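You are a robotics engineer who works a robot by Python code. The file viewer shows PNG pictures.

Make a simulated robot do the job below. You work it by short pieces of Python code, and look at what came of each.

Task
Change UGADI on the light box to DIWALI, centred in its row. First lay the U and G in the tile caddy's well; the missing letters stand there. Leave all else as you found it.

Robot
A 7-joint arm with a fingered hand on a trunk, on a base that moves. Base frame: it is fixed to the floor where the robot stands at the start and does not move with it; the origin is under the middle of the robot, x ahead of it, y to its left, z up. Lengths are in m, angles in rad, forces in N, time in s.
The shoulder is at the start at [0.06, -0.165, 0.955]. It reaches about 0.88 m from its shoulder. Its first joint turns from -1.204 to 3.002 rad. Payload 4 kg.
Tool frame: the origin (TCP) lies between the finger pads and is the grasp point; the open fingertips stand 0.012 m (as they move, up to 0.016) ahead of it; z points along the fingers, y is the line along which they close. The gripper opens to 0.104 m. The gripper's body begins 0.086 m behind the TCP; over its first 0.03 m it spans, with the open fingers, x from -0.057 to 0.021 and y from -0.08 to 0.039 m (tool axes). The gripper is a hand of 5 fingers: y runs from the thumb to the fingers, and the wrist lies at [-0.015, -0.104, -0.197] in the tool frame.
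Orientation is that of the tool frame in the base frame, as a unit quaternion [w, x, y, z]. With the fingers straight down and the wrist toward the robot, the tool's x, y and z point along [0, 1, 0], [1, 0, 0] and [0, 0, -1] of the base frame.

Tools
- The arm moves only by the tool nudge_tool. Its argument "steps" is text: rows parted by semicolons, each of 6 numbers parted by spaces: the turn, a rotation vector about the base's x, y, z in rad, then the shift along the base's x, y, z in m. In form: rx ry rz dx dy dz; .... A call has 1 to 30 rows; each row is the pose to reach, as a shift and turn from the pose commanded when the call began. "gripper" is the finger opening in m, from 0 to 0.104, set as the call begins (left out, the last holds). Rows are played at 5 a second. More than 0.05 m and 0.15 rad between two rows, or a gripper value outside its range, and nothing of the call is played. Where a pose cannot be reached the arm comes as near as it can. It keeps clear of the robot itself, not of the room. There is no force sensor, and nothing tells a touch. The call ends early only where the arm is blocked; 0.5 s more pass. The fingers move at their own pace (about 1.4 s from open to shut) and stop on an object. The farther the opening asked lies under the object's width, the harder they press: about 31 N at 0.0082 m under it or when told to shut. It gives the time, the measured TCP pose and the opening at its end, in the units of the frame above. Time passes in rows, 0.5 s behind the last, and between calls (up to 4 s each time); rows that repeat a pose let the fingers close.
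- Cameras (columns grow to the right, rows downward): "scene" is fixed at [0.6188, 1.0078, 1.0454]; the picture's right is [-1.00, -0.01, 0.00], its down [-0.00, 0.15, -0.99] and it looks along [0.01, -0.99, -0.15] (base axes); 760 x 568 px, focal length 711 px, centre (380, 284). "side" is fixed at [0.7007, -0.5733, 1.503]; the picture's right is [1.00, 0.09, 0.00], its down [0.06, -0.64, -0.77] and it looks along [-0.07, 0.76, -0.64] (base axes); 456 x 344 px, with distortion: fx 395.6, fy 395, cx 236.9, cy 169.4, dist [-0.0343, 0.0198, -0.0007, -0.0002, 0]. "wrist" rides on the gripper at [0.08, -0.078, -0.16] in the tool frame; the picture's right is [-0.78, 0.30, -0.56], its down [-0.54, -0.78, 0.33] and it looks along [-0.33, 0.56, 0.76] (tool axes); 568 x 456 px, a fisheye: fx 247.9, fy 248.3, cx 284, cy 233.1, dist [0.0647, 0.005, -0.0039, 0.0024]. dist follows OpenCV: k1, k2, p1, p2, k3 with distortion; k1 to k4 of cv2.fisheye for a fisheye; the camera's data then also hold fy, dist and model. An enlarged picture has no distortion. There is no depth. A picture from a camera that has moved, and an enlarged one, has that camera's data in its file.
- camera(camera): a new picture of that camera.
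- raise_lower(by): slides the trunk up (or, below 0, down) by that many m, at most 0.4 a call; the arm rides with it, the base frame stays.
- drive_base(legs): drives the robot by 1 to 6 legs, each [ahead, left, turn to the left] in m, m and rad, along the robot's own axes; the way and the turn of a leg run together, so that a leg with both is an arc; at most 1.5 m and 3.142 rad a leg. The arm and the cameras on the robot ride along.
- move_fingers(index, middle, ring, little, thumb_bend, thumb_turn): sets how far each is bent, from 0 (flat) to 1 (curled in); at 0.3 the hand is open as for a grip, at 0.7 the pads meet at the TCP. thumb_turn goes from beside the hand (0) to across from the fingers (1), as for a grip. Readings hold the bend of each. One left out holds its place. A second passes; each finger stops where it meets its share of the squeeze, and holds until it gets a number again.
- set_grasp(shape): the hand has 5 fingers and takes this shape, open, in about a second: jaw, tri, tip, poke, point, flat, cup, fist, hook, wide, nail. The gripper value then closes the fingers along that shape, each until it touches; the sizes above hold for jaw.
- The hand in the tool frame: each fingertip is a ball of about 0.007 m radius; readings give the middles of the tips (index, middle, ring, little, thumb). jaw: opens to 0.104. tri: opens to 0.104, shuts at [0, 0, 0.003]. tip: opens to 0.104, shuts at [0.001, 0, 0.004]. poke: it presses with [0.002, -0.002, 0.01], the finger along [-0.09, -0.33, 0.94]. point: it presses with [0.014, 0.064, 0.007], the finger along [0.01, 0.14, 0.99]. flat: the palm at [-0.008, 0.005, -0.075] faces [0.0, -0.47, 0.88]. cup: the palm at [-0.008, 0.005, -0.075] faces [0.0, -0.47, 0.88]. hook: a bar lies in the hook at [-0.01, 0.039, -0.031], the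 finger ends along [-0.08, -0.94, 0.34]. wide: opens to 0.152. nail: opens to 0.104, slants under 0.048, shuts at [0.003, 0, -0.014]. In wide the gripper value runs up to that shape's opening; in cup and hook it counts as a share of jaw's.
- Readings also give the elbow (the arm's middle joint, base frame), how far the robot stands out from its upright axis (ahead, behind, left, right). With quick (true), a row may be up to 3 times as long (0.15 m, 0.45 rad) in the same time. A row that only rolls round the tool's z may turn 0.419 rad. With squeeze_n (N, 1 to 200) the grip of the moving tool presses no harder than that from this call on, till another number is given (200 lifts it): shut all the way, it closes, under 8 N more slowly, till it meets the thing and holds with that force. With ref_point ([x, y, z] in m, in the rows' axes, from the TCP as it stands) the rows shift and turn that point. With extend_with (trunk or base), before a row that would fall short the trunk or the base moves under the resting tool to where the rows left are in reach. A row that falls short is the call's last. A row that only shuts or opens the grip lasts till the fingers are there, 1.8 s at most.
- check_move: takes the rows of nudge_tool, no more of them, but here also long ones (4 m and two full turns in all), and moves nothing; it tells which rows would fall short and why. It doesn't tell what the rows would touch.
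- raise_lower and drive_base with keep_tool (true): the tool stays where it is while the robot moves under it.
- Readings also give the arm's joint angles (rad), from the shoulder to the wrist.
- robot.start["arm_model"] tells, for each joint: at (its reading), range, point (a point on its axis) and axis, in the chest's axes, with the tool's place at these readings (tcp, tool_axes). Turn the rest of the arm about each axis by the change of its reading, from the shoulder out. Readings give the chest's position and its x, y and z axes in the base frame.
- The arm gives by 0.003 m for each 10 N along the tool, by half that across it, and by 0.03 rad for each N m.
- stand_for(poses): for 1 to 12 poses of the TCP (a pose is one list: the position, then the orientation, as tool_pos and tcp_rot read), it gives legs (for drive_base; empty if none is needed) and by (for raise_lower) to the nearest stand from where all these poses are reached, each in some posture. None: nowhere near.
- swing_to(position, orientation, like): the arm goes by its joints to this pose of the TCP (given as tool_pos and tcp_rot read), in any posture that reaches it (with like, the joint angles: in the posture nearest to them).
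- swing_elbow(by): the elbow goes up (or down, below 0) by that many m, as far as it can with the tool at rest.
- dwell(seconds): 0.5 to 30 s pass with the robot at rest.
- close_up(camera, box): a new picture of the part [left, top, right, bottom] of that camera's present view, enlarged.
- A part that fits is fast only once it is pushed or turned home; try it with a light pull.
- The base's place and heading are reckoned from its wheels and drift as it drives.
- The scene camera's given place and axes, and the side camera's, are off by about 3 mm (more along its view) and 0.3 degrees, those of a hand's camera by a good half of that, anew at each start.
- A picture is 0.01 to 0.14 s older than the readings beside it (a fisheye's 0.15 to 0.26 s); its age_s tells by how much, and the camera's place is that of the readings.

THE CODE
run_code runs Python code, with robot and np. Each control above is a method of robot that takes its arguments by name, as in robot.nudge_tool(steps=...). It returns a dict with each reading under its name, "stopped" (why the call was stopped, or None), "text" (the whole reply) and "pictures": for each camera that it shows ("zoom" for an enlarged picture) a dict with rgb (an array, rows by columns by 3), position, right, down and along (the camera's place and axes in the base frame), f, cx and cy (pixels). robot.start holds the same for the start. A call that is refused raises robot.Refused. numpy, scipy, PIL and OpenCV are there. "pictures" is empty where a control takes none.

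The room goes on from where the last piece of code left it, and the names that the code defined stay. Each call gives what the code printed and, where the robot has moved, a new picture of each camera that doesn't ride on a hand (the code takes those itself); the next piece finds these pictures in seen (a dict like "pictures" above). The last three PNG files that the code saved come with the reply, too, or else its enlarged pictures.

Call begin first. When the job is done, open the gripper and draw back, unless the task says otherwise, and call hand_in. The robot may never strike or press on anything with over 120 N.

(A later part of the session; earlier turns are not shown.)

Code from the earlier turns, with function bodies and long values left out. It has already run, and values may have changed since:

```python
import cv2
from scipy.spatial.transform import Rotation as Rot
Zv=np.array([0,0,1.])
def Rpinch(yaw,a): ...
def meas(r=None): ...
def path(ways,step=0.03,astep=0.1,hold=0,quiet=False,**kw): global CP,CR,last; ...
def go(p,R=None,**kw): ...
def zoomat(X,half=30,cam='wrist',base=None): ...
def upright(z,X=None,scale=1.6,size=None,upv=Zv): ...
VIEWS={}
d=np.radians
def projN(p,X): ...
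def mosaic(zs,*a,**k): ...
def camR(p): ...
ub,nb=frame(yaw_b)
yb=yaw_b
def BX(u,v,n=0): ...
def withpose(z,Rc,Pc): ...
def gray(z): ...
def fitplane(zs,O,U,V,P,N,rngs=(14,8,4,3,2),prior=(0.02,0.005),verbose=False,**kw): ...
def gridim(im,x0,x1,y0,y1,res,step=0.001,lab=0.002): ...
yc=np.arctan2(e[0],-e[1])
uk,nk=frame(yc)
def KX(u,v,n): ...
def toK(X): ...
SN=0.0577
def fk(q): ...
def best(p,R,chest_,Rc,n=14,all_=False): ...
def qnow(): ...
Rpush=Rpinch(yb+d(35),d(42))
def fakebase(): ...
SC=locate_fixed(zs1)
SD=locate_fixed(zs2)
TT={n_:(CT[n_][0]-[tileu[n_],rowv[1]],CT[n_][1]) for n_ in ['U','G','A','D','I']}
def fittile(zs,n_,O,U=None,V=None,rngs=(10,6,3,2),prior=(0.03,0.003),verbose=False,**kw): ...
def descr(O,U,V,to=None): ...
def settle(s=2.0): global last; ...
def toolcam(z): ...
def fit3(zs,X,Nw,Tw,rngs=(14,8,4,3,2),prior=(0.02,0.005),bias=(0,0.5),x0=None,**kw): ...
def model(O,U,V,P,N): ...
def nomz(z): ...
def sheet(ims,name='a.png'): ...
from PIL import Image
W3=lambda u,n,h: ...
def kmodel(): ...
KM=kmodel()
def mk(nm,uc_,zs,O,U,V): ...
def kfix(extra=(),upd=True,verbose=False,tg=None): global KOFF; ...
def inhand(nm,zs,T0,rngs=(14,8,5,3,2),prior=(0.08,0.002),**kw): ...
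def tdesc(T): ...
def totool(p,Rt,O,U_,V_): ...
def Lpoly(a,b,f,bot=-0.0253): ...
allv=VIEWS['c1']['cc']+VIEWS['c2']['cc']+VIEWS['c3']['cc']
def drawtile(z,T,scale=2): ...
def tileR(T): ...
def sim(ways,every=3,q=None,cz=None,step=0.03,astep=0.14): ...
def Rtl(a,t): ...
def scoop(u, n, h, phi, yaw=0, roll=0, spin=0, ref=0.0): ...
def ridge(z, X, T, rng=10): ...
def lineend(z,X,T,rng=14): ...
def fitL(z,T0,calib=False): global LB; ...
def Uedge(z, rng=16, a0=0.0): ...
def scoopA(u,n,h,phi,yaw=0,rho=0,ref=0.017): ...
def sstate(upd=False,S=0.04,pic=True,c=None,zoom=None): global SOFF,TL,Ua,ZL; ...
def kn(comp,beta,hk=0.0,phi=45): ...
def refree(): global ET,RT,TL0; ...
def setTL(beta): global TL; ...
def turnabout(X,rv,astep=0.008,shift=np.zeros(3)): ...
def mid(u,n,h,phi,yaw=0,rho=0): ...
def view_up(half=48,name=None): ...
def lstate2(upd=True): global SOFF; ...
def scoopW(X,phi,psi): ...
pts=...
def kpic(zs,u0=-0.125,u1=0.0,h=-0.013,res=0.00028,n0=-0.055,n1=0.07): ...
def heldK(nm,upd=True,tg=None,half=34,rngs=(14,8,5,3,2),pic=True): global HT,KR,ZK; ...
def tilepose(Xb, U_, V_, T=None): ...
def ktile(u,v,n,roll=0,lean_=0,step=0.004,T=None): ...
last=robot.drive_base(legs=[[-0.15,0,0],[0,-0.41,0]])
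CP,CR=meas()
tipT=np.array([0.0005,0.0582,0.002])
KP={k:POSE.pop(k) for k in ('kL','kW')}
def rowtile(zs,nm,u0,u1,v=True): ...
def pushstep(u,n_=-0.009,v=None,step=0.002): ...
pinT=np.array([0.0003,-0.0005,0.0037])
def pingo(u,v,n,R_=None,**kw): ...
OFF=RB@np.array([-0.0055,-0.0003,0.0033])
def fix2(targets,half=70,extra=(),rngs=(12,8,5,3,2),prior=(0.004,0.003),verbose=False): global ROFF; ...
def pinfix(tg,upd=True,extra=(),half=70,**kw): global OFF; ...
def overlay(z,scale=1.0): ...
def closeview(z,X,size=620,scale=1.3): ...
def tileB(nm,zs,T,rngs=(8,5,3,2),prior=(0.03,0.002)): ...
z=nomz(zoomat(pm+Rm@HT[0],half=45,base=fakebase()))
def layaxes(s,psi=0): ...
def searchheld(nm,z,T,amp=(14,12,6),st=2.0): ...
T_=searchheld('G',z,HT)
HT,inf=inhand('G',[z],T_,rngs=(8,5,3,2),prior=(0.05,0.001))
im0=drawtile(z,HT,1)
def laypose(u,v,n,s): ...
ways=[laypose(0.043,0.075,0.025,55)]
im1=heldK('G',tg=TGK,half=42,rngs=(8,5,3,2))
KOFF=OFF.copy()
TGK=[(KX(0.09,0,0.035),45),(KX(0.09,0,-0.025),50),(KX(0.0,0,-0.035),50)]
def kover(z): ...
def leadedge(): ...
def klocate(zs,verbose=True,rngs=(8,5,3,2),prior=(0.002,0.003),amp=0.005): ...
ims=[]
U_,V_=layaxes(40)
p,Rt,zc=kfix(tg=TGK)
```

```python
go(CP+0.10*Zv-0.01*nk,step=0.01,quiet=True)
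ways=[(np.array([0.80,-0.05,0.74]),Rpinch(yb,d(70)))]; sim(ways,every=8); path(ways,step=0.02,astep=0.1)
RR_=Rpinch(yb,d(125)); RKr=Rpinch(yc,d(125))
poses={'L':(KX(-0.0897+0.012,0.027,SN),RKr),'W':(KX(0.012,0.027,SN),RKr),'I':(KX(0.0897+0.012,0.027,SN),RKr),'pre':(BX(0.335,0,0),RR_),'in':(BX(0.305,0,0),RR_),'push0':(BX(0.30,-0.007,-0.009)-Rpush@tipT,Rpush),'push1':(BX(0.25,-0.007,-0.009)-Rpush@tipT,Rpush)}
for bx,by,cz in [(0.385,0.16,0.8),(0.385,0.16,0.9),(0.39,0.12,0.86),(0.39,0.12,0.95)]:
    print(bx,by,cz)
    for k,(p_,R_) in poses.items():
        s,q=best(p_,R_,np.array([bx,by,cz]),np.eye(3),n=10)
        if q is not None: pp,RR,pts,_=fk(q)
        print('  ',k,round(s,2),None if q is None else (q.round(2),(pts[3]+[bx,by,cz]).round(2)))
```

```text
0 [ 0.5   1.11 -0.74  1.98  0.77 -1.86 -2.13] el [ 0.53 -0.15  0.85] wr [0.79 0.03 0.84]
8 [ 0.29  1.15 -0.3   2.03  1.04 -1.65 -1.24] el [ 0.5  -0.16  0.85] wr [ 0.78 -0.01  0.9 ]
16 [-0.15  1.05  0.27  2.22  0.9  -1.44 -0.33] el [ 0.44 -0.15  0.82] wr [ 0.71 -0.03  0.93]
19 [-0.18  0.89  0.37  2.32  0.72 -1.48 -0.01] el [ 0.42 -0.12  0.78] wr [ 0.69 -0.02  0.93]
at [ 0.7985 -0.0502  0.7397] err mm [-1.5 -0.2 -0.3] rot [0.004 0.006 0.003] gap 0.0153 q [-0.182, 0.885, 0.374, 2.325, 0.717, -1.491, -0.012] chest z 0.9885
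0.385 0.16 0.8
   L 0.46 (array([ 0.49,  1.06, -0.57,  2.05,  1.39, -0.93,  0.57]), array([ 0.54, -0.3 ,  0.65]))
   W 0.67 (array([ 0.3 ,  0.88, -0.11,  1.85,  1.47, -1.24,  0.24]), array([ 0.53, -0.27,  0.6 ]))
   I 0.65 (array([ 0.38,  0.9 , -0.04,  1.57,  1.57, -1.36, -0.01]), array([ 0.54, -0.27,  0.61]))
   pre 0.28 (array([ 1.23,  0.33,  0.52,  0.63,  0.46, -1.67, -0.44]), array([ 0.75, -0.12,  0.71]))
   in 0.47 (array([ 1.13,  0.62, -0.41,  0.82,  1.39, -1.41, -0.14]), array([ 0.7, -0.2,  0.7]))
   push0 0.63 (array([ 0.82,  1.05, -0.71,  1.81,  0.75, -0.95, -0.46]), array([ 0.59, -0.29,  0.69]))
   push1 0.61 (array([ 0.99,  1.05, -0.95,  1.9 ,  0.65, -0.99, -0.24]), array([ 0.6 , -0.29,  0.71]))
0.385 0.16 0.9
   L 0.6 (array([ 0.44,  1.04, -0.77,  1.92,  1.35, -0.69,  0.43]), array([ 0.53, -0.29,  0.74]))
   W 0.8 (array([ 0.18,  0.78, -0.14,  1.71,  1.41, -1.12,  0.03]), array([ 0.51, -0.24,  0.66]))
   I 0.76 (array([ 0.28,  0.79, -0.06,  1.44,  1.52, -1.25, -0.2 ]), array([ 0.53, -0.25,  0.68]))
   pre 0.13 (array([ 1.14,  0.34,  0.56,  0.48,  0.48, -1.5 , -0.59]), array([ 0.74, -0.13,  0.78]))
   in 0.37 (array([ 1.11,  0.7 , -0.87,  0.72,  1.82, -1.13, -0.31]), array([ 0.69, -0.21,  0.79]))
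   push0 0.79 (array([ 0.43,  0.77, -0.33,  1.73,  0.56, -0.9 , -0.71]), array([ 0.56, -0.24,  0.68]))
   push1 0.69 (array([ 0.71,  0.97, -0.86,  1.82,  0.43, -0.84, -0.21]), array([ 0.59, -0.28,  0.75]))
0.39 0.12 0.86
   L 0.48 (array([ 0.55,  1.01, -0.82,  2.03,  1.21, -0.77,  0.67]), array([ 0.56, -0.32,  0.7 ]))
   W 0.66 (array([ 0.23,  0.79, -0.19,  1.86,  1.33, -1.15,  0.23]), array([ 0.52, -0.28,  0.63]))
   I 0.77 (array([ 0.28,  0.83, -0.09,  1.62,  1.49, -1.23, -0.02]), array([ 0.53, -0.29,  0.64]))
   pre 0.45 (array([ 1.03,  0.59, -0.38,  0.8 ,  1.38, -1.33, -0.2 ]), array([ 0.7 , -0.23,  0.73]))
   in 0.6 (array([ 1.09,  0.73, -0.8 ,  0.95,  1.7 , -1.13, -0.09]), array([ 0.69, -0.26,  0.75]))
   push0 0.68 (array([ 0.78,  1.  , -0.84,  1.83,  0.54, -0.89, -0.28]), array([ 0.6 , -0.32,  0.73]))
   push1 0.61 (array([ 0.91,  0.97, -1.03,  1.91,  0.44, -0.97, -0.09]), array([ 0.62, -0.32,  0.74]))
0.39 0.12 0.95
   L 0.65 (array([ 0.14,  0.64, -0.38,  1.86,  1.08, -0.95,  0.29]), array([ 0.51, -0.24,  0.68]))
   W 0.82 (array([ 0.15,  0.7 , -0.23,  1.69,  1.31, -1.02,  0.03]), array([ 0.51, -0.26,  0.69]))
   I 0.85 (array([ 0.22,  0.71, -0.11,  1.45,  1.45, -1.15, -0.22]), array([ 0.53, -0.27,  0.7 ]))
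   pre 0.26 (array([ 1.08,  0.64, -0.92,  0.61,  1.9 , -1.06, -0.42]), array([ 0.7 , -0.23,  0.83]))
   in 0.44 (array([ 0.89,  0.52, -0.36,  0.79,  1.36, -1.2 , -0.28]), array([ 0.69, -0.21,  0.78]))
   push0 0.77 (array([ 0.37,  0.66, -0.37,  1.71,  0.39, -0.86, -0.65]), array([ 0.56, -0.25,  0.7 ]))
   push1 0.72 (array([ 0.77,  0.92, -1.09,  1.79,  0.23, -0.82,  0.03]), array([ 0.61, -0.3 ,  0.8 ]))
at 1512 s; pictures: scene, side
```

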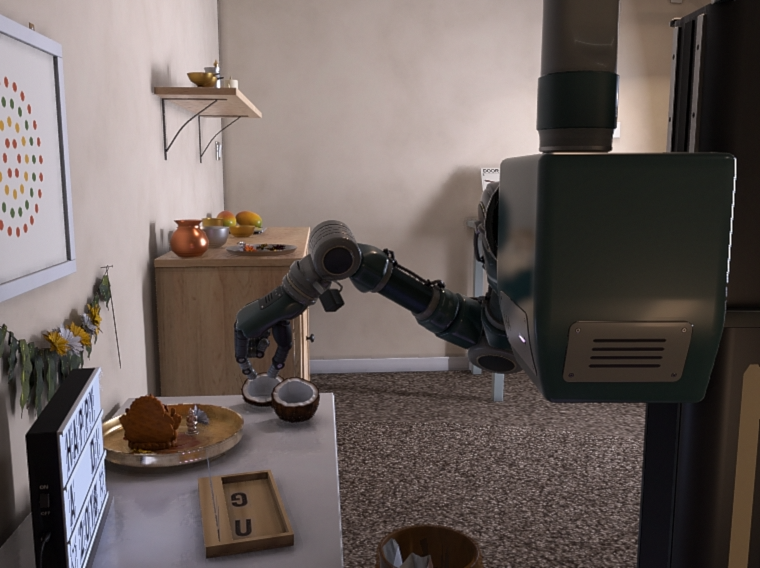

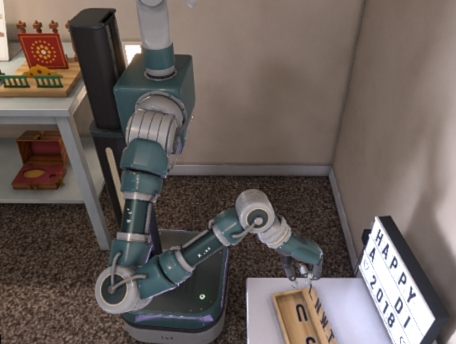

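```python
last=robot.drive_base(legs=[[0.003,-0.185,0]]); STAND=6; print(last['stopped'],last['robot x, y, heading']); settle(0.5); CP,CR=meas()
go(np.array([0.90,-0.12,0.78]),Rpinch(yb,d(95)),quiet=True)
last=robot.raise_lower(by=-0.10,keep_tool=True); settle(0.5); CP,CR=meas(); print(last['chest position'],qnow())
ways=[(BX(0.30,0.07,-0.10),RR_)]; sim(ways,every=4); path(ways); settle(2)
r=robot.camera(camera='wrist'); Image.fromarray((255*(r['pictures']['wrist']['rgb']/255.)**0.8).astype(np.uint8)).resize((1136,912)).save('a.png')
TGR=[BX(0.23,0.065),BX(0.24,-0.078),BX(0.12,-0.07)]
p,Rt,c_=pinfix(TGR,half=55,rngs=(24,16,10,6,3,2),prior=(0.01,0.006),verbose=True,extra=[(BX(0.29,-0.007),45)])
Image.fromarray(np.hstack([overlay(z) for z in c_[:3]])).save('b.png')
```

```text
None [0.3845, 0.1271, 0.01]
[0.3878, 0.1237, 0.8861] [ 0.77   0.77  -0.087  1.997  1.045 -1.868  0.311]
0 [ 0.73  0.74 -0.05  1.91  1.07 -1.8   0.28] el [ 0.63 -0.27  0.71] wr [ 0.83 -0.2   0.95]
4 [ 0.68  0.61  0.05  1.45  1.22 -1.61  0.09] el [ 0.64 -0.23  0.68] wr [ 0.91 -0.28  0.85]
at [ 0.9839 -0.1336  0.6946] err mm [ 1.1 -0.3 -0.4] rot [ 0.     0.003 -0.003] gap 0.0152 q [0.677, 0.651, 0.002, 1.449, 1.265, -1.569, 0.101] chest z 0.8865
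fit n 1981/1982 rms 0.17 [ 0.71 -0.04  2.42 -3.33 -2.54  1.81] sd [0.07 0.07 0.07 0.01 0.02 0.02]
pinch [290.2   65.21 -93.94] off [-7.4 -1.9  6.6] index [289.8  63.7 -78.4] thumb [ 290.7   65.1 -108.3] rot [-4.  6.  1.]
at 1523 s; pictures: scene, side, a.png, b.png
```

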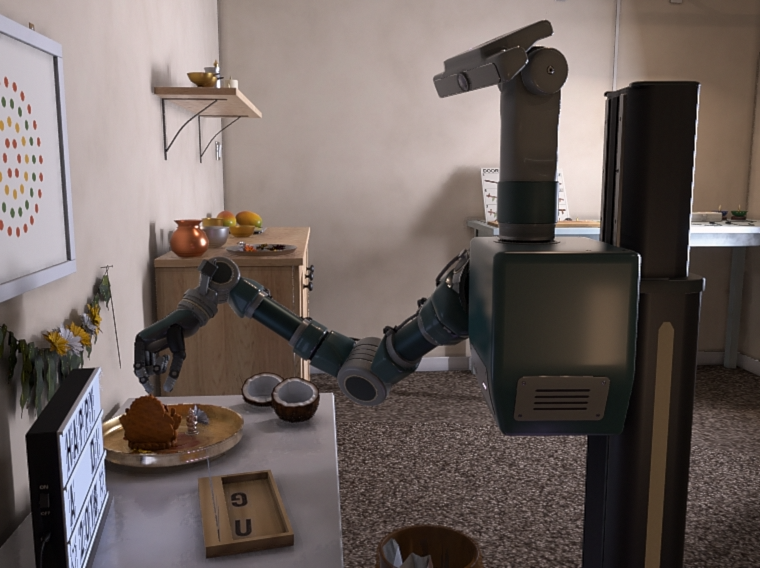

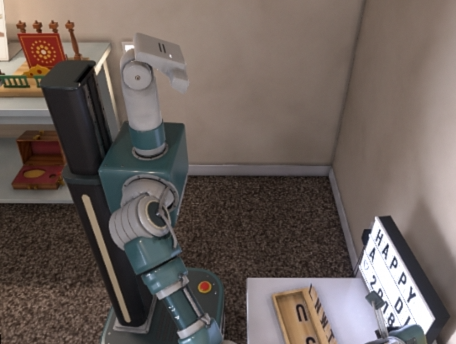

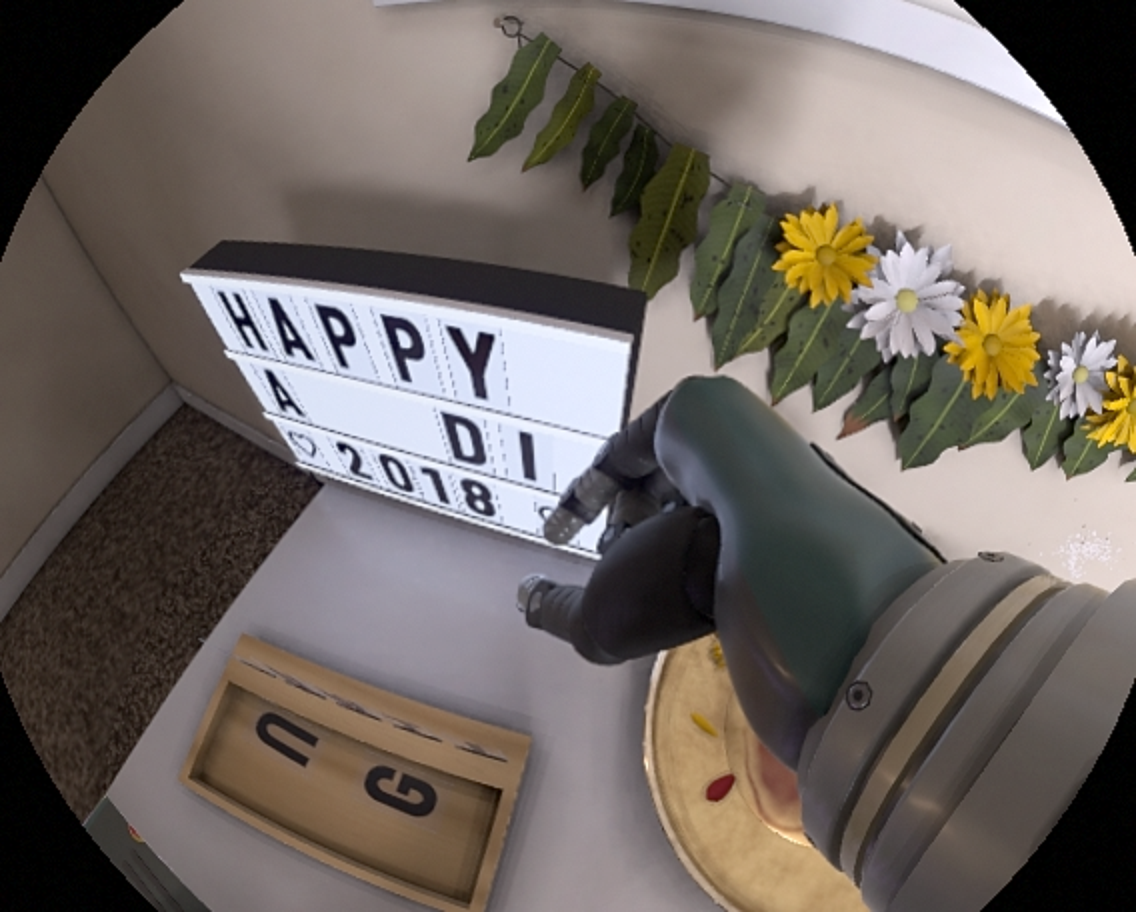

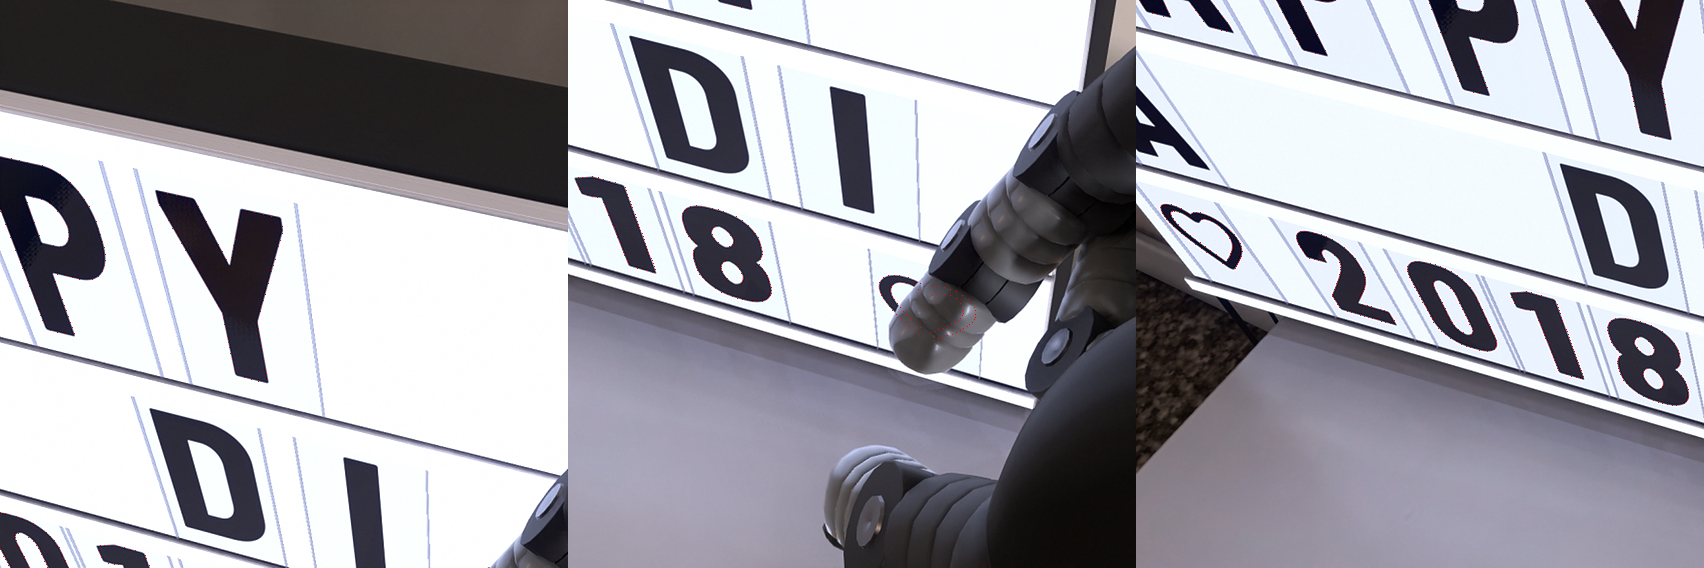

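```python
ROFF=Rot.from_rotvec([0,0,0.006]).as_matrix(); RRc=ROFF.T@RR_
pingo(0.35,0.04,-0.06,R_=RRc,step=0.015); pingo(0.35,0.01,0.0,step=0.01); settle(2); print(qnow())
TGR=[BX(0.21,0.065),BX(0.24,-0.078),BX(0.14,-0.04)]
p,Rt,c_=pinfix(TGR,half=55,verbose=True,extra=[(BX(0.298,0.028),16),(BX(0.298,-0.04),16)])
zsc=withpose(zoomat(BX(0.30,-0.005),half=40,cam='scene'),*SC); zsd=withpose(zoomat(BX(0.30,-0.005),half=22,cam='side'),*SD)
def marks(z,pts,size=560,scale=1.0,X=None):
    v=upright(z,np.mean(pts,0) if X is None else X,scale=scale,size=(size,size)); im=(255*(v['rgb']/255.)**0.9).astype(np.uint8).copy()
    for q in projN(v,np.array(pts)): cv2.drawMarker(im,(int(round(q[0])),int(round(q[1]))),(255,0,0),cv2.MARKER_CROSS,7,1)
    return im
UE=0.2975
gp=lambda v:[BX(UE,v,-0.001),BX(UE,v,0.001)]
Image.fromarray(np.hstack([marks(c_[3],gp(0.028)+gp(0.0255),scale=2),marks(c_[4],gp(-0.0402)+gp(-0.0377),scale=2),marks(zsc,gp(0.028)+gp(-0.0402),scale=1.3)])).save('a.png')
im=gridim(mosaic(c_[3:]+c_[:3],BX(0,0,-0.0024),ub,Zv,0.26,0.32,-0.055,0.045,res=0.0001),0.26,0.32,-0.055,0.045,0.0001,0.001,0.005); Image.fromarray(im).save('b.png')
```

```text
[ 1.058  0.525 -0.138  0.656  1.171 -1.417 -0.342]
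fit n 2630/2694 rms 0.19 [ 0.22 -0.85 -1.4   1.86 -0.71  0.27] sd [0.11 0.03 0.04 0.   0.02 0.02]
pinch [349.78   9.63   1.54] off [-7.7 -2.3  8.1] index [349.4   8.2  17. ] thumb [350.3   9.5 -12.9] rot [-4. 12.  2.]
at 1528 s; pictures: scene, side, a.png, b.png
```

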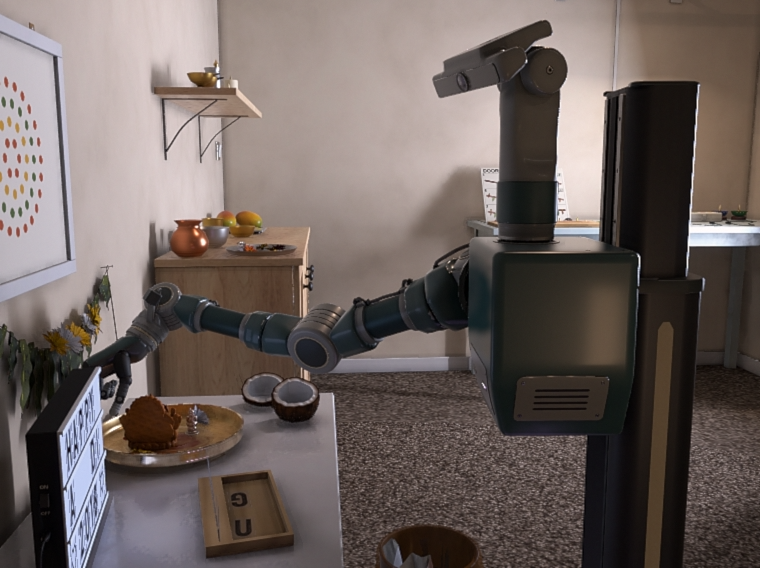

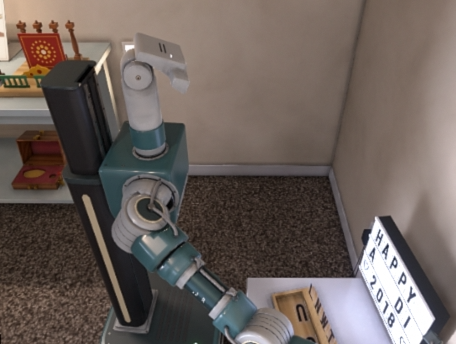

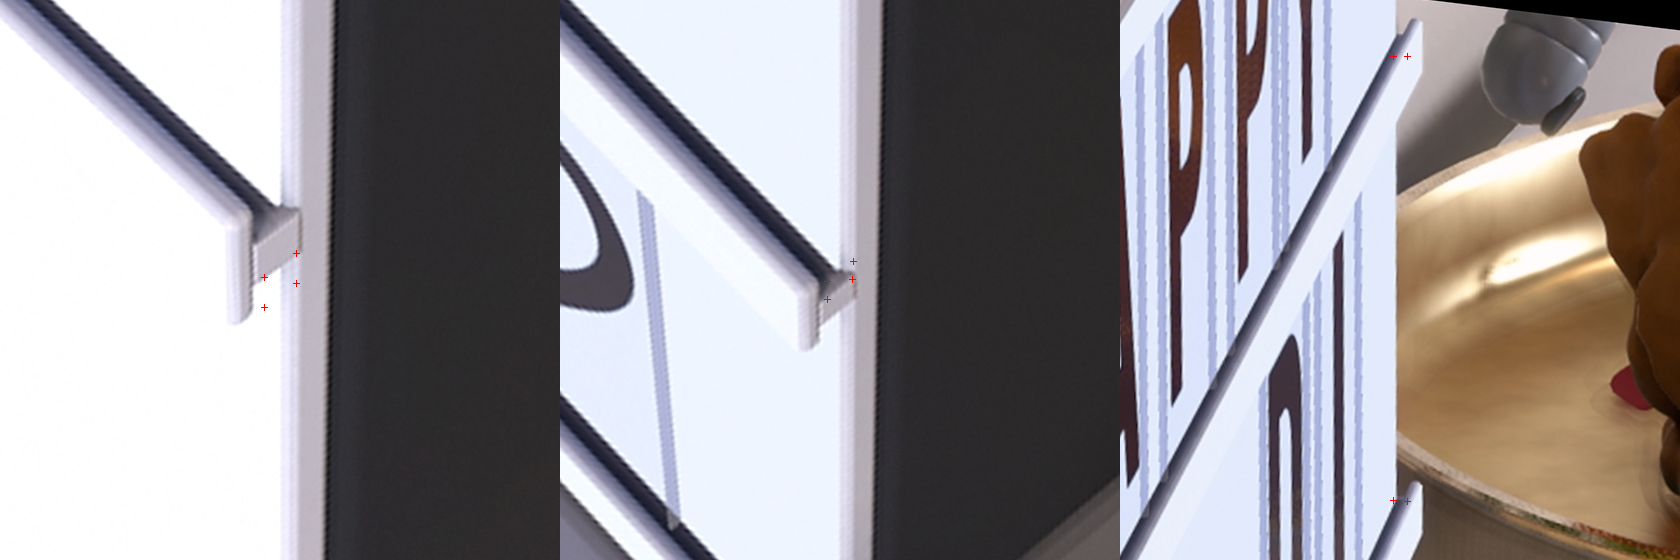

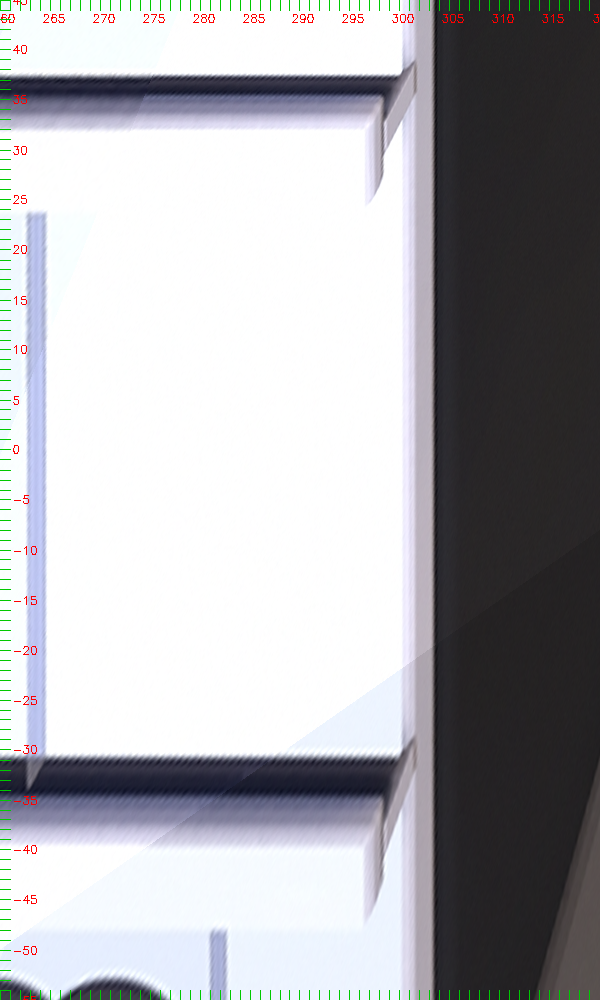

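```python
RK=ROFF.T@Rpinch(yc,d(110)); KOFF=OFF.copy()
def kpin(u,v,n,R_=None,**kw):
    R_=CR if R_ is None else R_
    return go(KX(u,v,n)-R_@pinT-KOFF,R_,quiet=True,**kw)
def kpinfix(su,upd=True,verbose=False,extra=()):
    p,Rt,zc=kfix(tg=[(KX(su-0.01,0.015,SN),40),(KX(su-0.05,0,0.03),65),(KX(-0.09 if su<0.02 else 0.09,0,-0.02),60)],upd=upd,verbose=verbose,extra=extra); f=np.array(last['fingertips'])
    print('  pinch',(toK(p+Rt@pinT)*1e3).round(1),'index',(toK(p+Rt@f[0])*1e3).round(1),'thumb',(toK(p+Rt@f[4])*1e3).round(1)); return p,Rt,zc
pingo(0.35,0.03,-0.06,step=0.015)
ways=[(KX(0.06,0.13,SN+0.02)-KOFF,RK),(KX(0.012,0.085,SN)-KOFF,RK)]; sim(ways,every=4); path(ways,step=0.02); settle(2)
p,Rt,zc=kpinfix(0.0,verbose=True); ims=[kover(z) for z in zc]
kpin(0.0115,0.06,0.0587,step=0.006); settle(1.5); p,Rt,zc=kpinfix(0.0); ims.append(kover(zc[0]))
O,U_,V_,inf=fittile(zc[:1],'W',*KP['kW'],rngs=(10,6,3,2),prior=(0.02,0.0007),mincon=15,ratio=0.8); print('W',descr(O,U_,V_,toK),inf['n'],inf['of'])
sheet(ims)
```

```text
0 [ 0.73  0.65 -0.03  1.24  1.24 -1.52 -0.09] el [ 0.65 -0.24  0.7 ] wr [ 0.94 -0.31  0.82]
4 [ 0.47  0.69 -0.01  1.78  1.15 -1.53  0.15] el [ 0.59 -0.26  0.66] wr [ 0.85 -0.22  0.84]
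8 [ 0.26  0.65 -0.04  2.03  1.02 -1.46  0.26] el [ 0.54 -0.24  0.63] wr [ 0.8  -0.16  0.79]
at [ 0.8769 -0.0487  0.6144] err mm [-1.1  1.3  0.3] rot [ 0.002  0.004 -0.008] gap 0.0152 q [0.258, 0.654, -0.045, 2.039, 1.014, -1.463, 0.272] chest z 0.8874
kfit 252 303 0.24 coarse [4.  0.7 0. ] x [-0.17 -0.18 -3.11  0.17  1.17 -3.85]
tool K [12.33 88.23 53.2 ] rot [ 2.   4.  -0.8] n 252 303 0.24 KOFF [1.9 7.7 0.9]
  pinch [10.8 84.9 52.7] index [11.  83.4 68.2] thumb [11.1 84.9 38.3]
tool K [11.85 62.95 60.68] rot [-4.5 -3.7 -3.4] n 234 280 0.2 KOFF [3.  9.3 0.5]
  pinch [10.3 59.6 60.2] index [10.6 58.2 75.7] thumb [10.6 59.5 45.8]
W c [ 0.02 20.81 59.24] roll 0.98 yaw -0.07 lean 3.46 139 161
at 1537 s; pictures: scene, side, a.png
```

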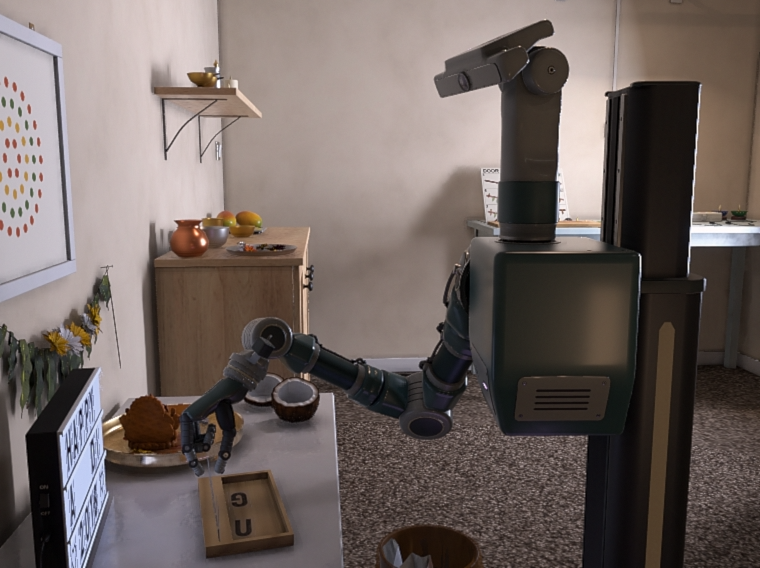

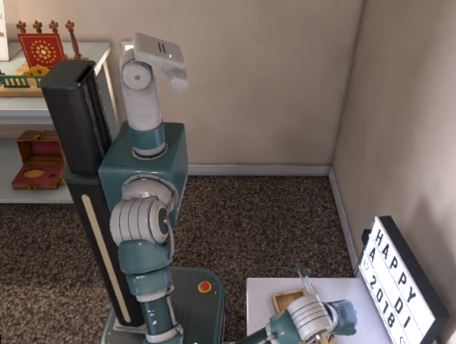

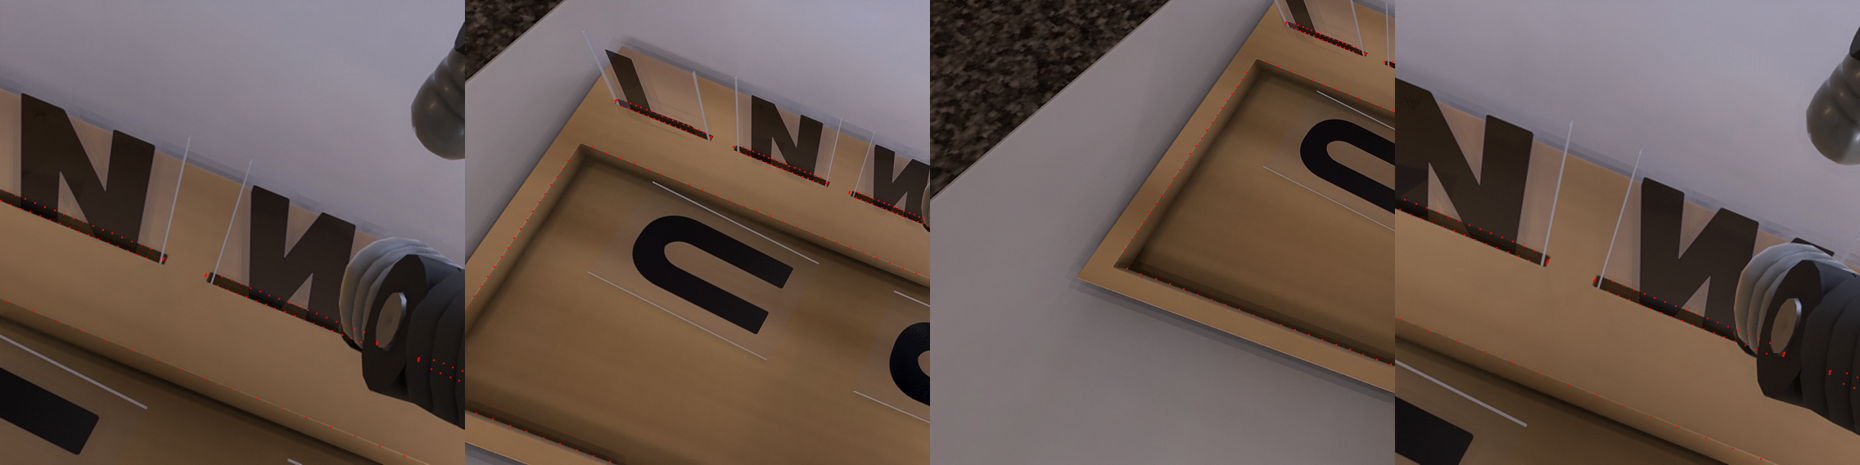

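```python
def grab(su,nm,T,du=0.0115,v=0.036,sq=3):
    global HT
    kpin(su+du,v,0.0587,step=0.004); settle(1.5); p,Rt,zc=kpinfix(su)
    if np.linalg.norm((toK(p+Rt@pinT)-[su+du,v,0.0587])*[1,0.5,0.7])>0.0007: kpin(su+du,v,0.0587,step=0.002); settle(1.5); p,Rt,zc=kpinfix(su)
    ims=[zc[0]['rgb']]
    go(CP,gripper=0.008,hold=3,quiet=True,squeeze_n=sq); settle(1)
    go(CP,gripper=0.0,hold=6,quiet=True,squeeze_n=sq); settle(1.5); print(last['finger_gap'],last['fingertips'][0],last['fingertips'][4])
    p,Rt,zc=kpinfix(su,upd=False); ims.append(zc[0]['rgb']); HT=totool(p,Rt,*T)
    return ims
ims=grab(0.0,'W',KP['kW'])
for dz in (0.008,0.03):
    go(CP+dz*Zv,step=0.002 if dz<0.01 else 0.004,quiet=True); settle(1.5); p,Rt,zc=kpinfix(0.0,upd=False); ims.append(zc[0]['rgb']); print(last['fingertips'][0],last['fingertips'][4])
sheet(ims)
```

```text
tool K [17.52 40.48 60.05] rot [ 2.1  5.1 -0.6] n 213 250 0.28 KOFF [5.1 5.3 1.6]
  pinch [16.  37.1 59.5] index [16.2 35.6 75. ] thumb [16.3 37.1 45.1]
tool K [ 9.78 37.35 58.92] rot [-4.6 -3.8 -4. ] n 191 233 0.17 KOFF [ 3.9  8.3 -0.4]
  pinch [ 8.2 34.  58.4] index [ 8.5 32.6 73.9] thumb [ 8.5 33.9 44. ]
0.0001 [0.0021, 0.0042, 0.0041] [0.0004, -0.0077, 0.0023]
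tool K [11.51 38.67 58.82] rot [ 4.1  7.3 -0.7] n 196 219 0.24 KOFF [ 3.9  8.3 -0.4]
  pinch [ 9.9 35.3 58.3] index [ 8.1 35.5 63. ] thumb [10.3 36.7 51.1]
tool K [12.17 47.28 58.35] rot [ 2.9  9.7 -0.3] n 209 242 0.25 KOFF [ 3.9  8.3 -0.4]
  pinch [10.6 43.9 57.8] index [ 8.8 44.1 62.5] thumb [10.9 45.3 50.6]
[0.0021, 0.0042, 0.0041] [0.0004, -0.0077, 0.0023]
tool K [12.45 75.38 60.16] rot [ 3.4 20.5  0.8] n 269 293 0.23 KOFF [ 3.9  8.3 -0.4]
  pinch [10.9 72.  59.6] index [ 9.1 72.2 64.3] thumb [11.2 73.5 52.4]
[0.0021, 0.0042, 0.0041] [0.0004, -0.0077, 0.0023]
at 1555 s; pictures: scene, side, a.png
```

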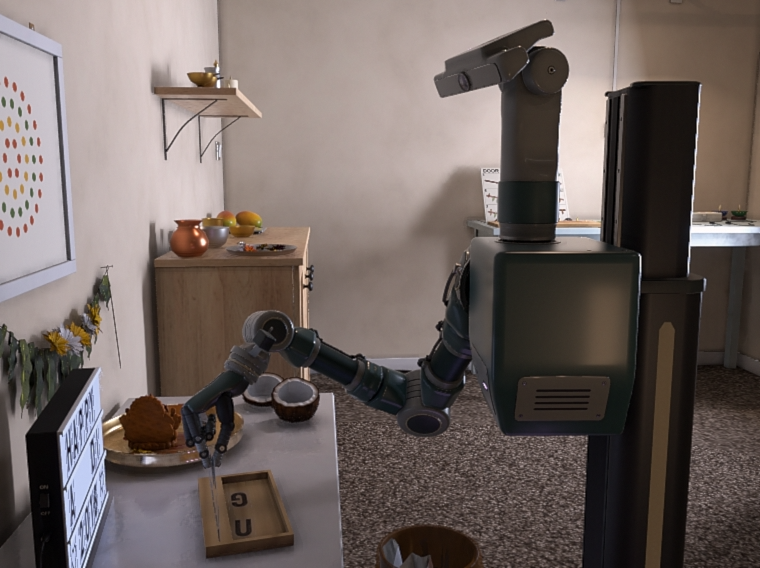

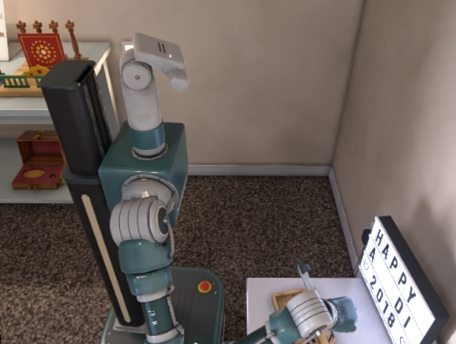

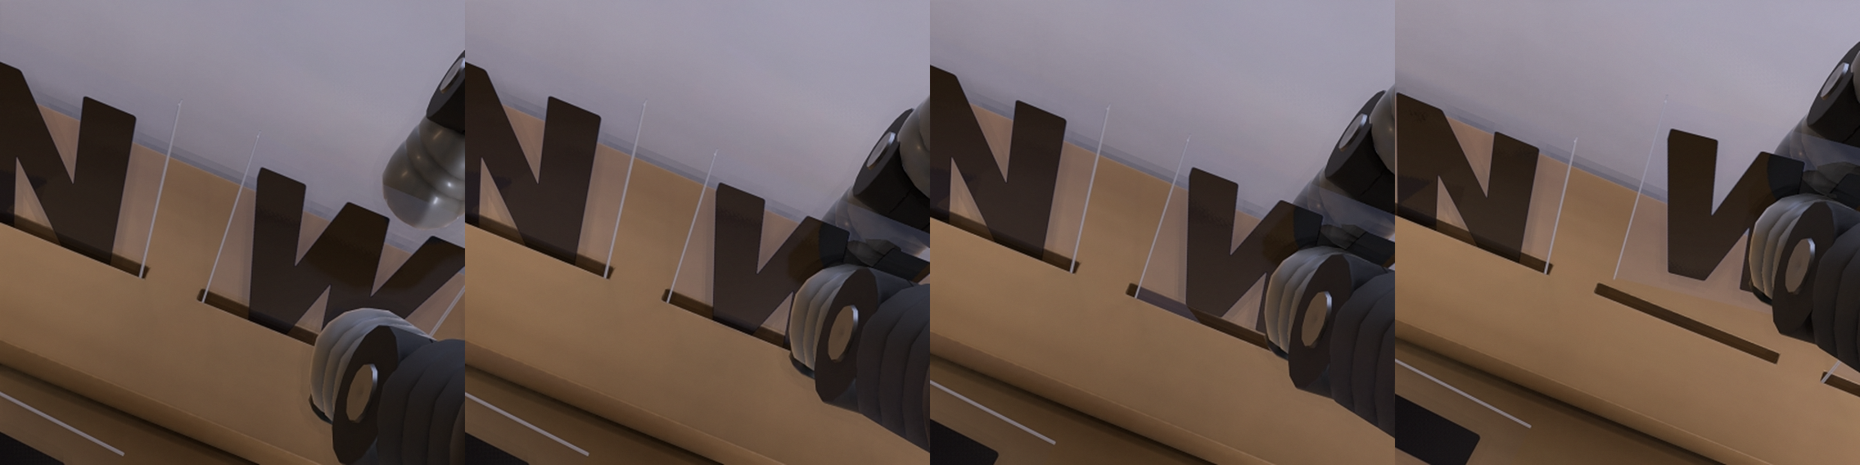

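```python
go(CP+0.05*Zv+0.04*nk,step=0.01,quiet=True); settle(1.5); pm,Rm=meas()
z=nomz(zoomat(pm+Rm@HT[0],half=40,base=fakebase()))
def searchheld(nm,z,T,amp=(12,12,6),st=2.0,sh=(-0.004,-0.002,0,0.002,0.004)):
    zz=toolcam(z); g=gray(zz); P,N=TT[nm]; k=max(1,len(P)//70); P,N=P[::k],N[::k]; O,U_,V_=T; Nn=np.cross(U_,V_); O=O+Nn*((pinT+[0,-0.001,0]-O)@Nn); piv=pinT-Nn*((pinT-O)@Nn); best_=(-1e9,)
    H,W=g.shape; S=np.array([(a,b) for a in sh for b in (-0.003,-0.0015,0,0.0015,0.003)])
    for a in np.arange(-amp[0],amp[0]+.1,st):
      for b in np.arange(-amp[1],amp[1]+.1,st*1.5):
        for c in np.arange(-amp[2],amp[2]+.1,st):
            Rm=Rot.from_rotvec(d(a)*U_+d(b)*V_+d(c)*Nn).as_matrix(); O2,U2,V2=piv+Rm@(O-piv),Rm@U_,Rm@V_
            X=(O2+P[:,:1]*U2+P[:,1:]*V2)[None]+(S[:,:1]*U2+S[:,1:]*V2)[:,None]; Nw=N[:,:1]*U2+N[:,1:]*V2
            A=np.clip(projN(zz,X+0.0012*Nw).astype(int),0,[W-1,H-1]);B=np.clip(projN(zz,X-0.0012*Nw).astype(int),0,[W-1,H-1])
            s=np.clip(g[A[...,1],A[...,0]]-g[B[...,1],B[...,0]],-40,60).mean(1); j=s.argmax()
            if s[j]>best_[0]: best_=(s[j],(a,b,c,S[j]),(O2+S[j,0]*U2+S[j,1]*V2,U2,V2))
    print('search',round(best_[0],1),best_[1]); return best_[2]
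T_=searchheld('W',z,HT); HT,inf=inhand('W',[z],T_,rngs=(8,5,3,2),prior=(0.05,0.0015)); print(tdesc(HT),inf['n'],inf['of'],round(inf['rms'],2))
def pinchon(T):
    f=np.array(last['fingertips']); O,U_,V_=T; Nn=np.cross(V_,U_); print('  contacts on tile',[(np.array([(f[i]-O)@U_,(f[i]-O)@V_,(f[i]-O)@Nn])*1e3).round(1) for i in (0,4)])
pinchon(HT); Image.fromarray(drawtile(z,HT,1.5)).save('a.png')
def btile(ul,dv=0.0,n=0.0,roll=0,lean_=0,yaw=0,T=None,step=0.004,do=True):
    # middle of the tile's left edge at (ul, row centre+dv, n)
    Rm=Rot.from_rotvec(d(yaw)*Zv).as_matrix()@Rot.from_rotvec(-d(lean_)*ub).as_matrix()@Rot.from_rotvec(-d(roll)*nb).as_matrix(); U_,V_=Rm@ub,Rm@Zv
    X=BX(ul,-0.0061+dv,n); O,Ut,Vt=HT if T is None else T; R_=np.c_[U_,V_,np.cross(U_,V_)]@np.c_[Ut,Vt,np.cross(Ut,Vt)].T
    Rc_=ROFF.T@R_; p_=X-R_@(O-0.017*Ut)+R_@pinT-OFF-Rc_@pinT
    if do: go(p_,Rc_,step=step,astep=0.04,quiet=True)
    return p_,Rc_
print(btile(0.32,do=False)[1].T@np.c_[ub,Zv,nb])
```

```text
search 33.6 (np.float64(-4.0), np.float64(9.0), np.float64(0.0), array([0.002, 0.003]))
O [ 2.97 -1.91 18.56]  U [-0.921  0.15  -0.359] V [ 0.37   0.048 -0.928] 143 173 0.22
  contacts on tile [array([ 6.9, 13.4,  4.5]), array([ 7.3, 13.9, -7.7])]
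[[-0.9204  0.3695  0.1277]
 [ 0.1562  0.0482  0.9866]
 [-0.3584 -0.928   0.1021]]
at 1558 s; pictures: scene, side, a.png
```

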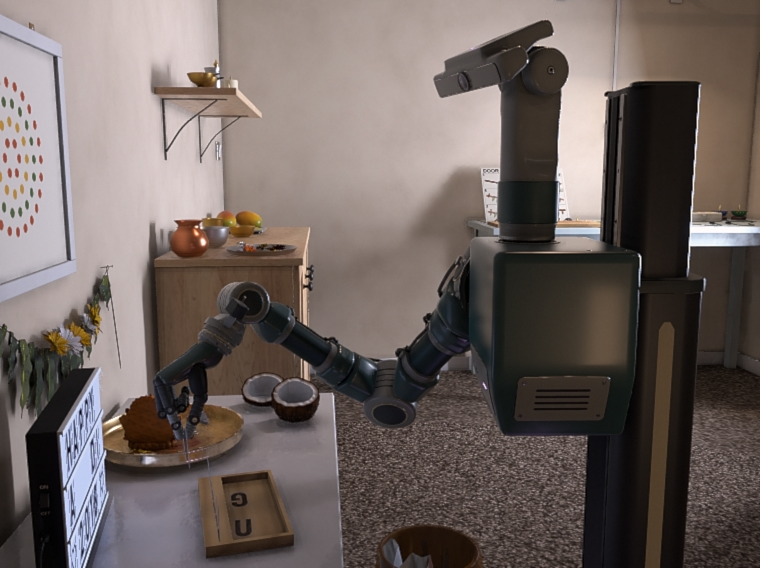

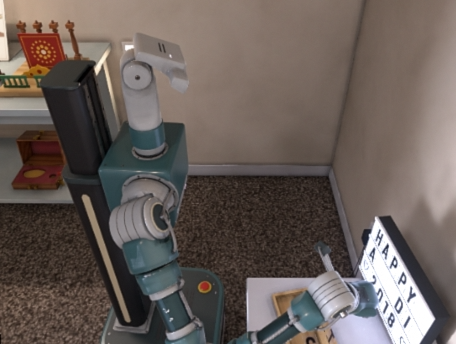

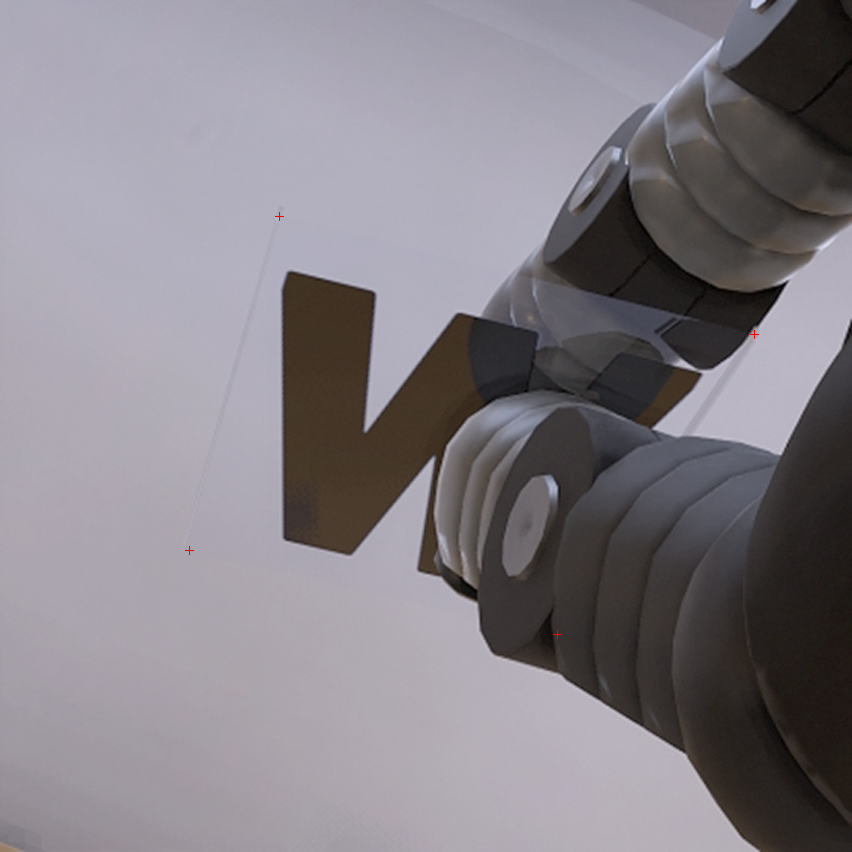

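```python
ln=d(2.53); Vs=np.cos(ln)*Zv+np.sin(ln)*nk
KT={}
for nm,su in [('N',-0.04485),('T',0.04485),('I',0.0897),('W',0.0)]:
    O=KX(su,0.02013,0.05899)
    P,N=mk(nm,su,VIEWS['c2']['cc'],O,uk,Vs)
    O2,U2,V2,inf=fitplane(allv,O,uk,Vs,P,N,rngs=(5,3,2),prior=(0.02,0.002),mincon=30)
    print(nm,descr(O2,U2,V2,toK),inf['n'],inf['of'],round(inf['rms'],2),P.min(0).round(4),P.max(0).round(4)); KT[nm]=(O2,U2,V2,P,N)
def kmodel2():
    X,N,T=kmodel(); k=np.array([not(abs(toK(x)[2]-SN-0.001)<1e-4) for x in X]); ms=[(X[k],N[k],T[k])]
    for nm in KUSE: ms.append(model(*KT[nm]))
    return tuple(np.vstack([m[i] for m in ms]) for i in range(3))
KUSE=['N','T']; KM=kmodel2(); print(len(KM[0]))
def klocate(zs,verbose=True,rngs=(8,5,3,2),prior=(0.002,0.003),amp=0.005):
    X,Nw,Tw=[m[::2] for m in KM]; G=np.array([a*uk+b*nk for a in np.arange(-amp,amp+1e-6,0.0005) for b in np.arange(-amp,amp+1e-6,0.0005)]); s=np.zeros(len(G))
    for z in zs:
        g=gray(z);H,W=g.shape; A=projN(z,X[None]+G[:,None]+0.0007*Nw).astype(int);B=projN(z,X[None]+G[:,None]-0.0007*Nw).astype(int)
        ok=(A.min(2)>=0)&(B.min(2)>=0)&(A[...,0]<W)&(B[...,0]<W)&(A[...,1]<H)&(B[...,1]<H); A=np.clip(A,0,[W-1,H-1]);B=np.clip(B,0,[W-1,H-1])
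        s+=(np.clip(g[A[...,1],A[...,0]]-g[B[...,1],B[...,0]],-30,50)*ok).sum(1)
    t0=G[s.argmax()]; zs=[withpose(z,camR(z),z['position']-t0) for z in zs]
    Rm,t,info=fit3(zs,*KM,rngs=rngs,prior=prior,mincon=14,ratio=0.85)
    if verbose: print('kfit',info['n'],info['of'],round(info['rms'],2),'coarse',(t0*1e3).round(1),'x',(info['x'][:6]*1e3).round(2))
    return [withpose(z,Rm.T@camR(z),Rm.T@(z['position']-t)) for z in zs],info
go(KX(0.03,0.14,0.03)-KOFF,RK,quiet=True); settle(2)
p,Rt,zc=kfix(tg=[(KX(-0.045,0.02,SN),45),(KX(0.03,0.02,SN),45),(KX(-0.05,-0.01,0.01),55),(KX(0.04,-0.01,0.0),55)],verbose=True)
for nm,O,U_,V_ in [('U',KX(-0.0538,-0.0125,0.020),-np.cos(d(-4.7))*nk+np.sin(d(-4.7))*uk,np.cos(d(-4.7))*uk+np.sin(d(-4.7))*nk),('G',KX(0.042,-0.0125,0.013),nk,-uk)]:
    print(nm,np.cross(U_,V_))
sheet([kover(z) for z in zc]); Image.fromarray(kpic(zc[2:]+zc[:2],u0=-0.12,u1=0.12,res=0.0002)).save('b.png')
```

```text
N c [-44.9   20.34  59.04] roll -0.02 yaw 0.17 lean 2.57 1881 1906 0.22 [-0.012  -0.0165] [0.0119 0.0251]
T c [44.94 20.38 59.17] roll -0.11 yaw 0.20 lean 2.63 1500 1605 0.14 [-0.0122 -0.0163] [0.0117 0.0251]
I c [89.89 20.09 59.34] roll -0.02 yaw -0.01 lean 2.72 863 881 0.18 [-0.0048 -0.016 ] [0.0043 0.0253]
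W c [ 0.1  20.38 59.09] roll 0.03 yaw 0.06 lean 2.60 2291 2376 0.2 [-0.0154 -0.0168] [0.0152 0.0251]
578
kfit 707 763 0.21 coarse [ 2.3 -2.4  0. ] x [-11.52  30.3   -3.34  -1.09  -0.35   5.49]
tool K [ 29.29 135.4   26.32] rot [ 13.2 -24.3   0.5] n 707 763 0.21 KOFF [ 0.2  7.9 -5. ]
U [-0.  0.  1.]
G [-0.  0.  1.]
at 1561 s; pictures: scene, side, a.png, b.png
```

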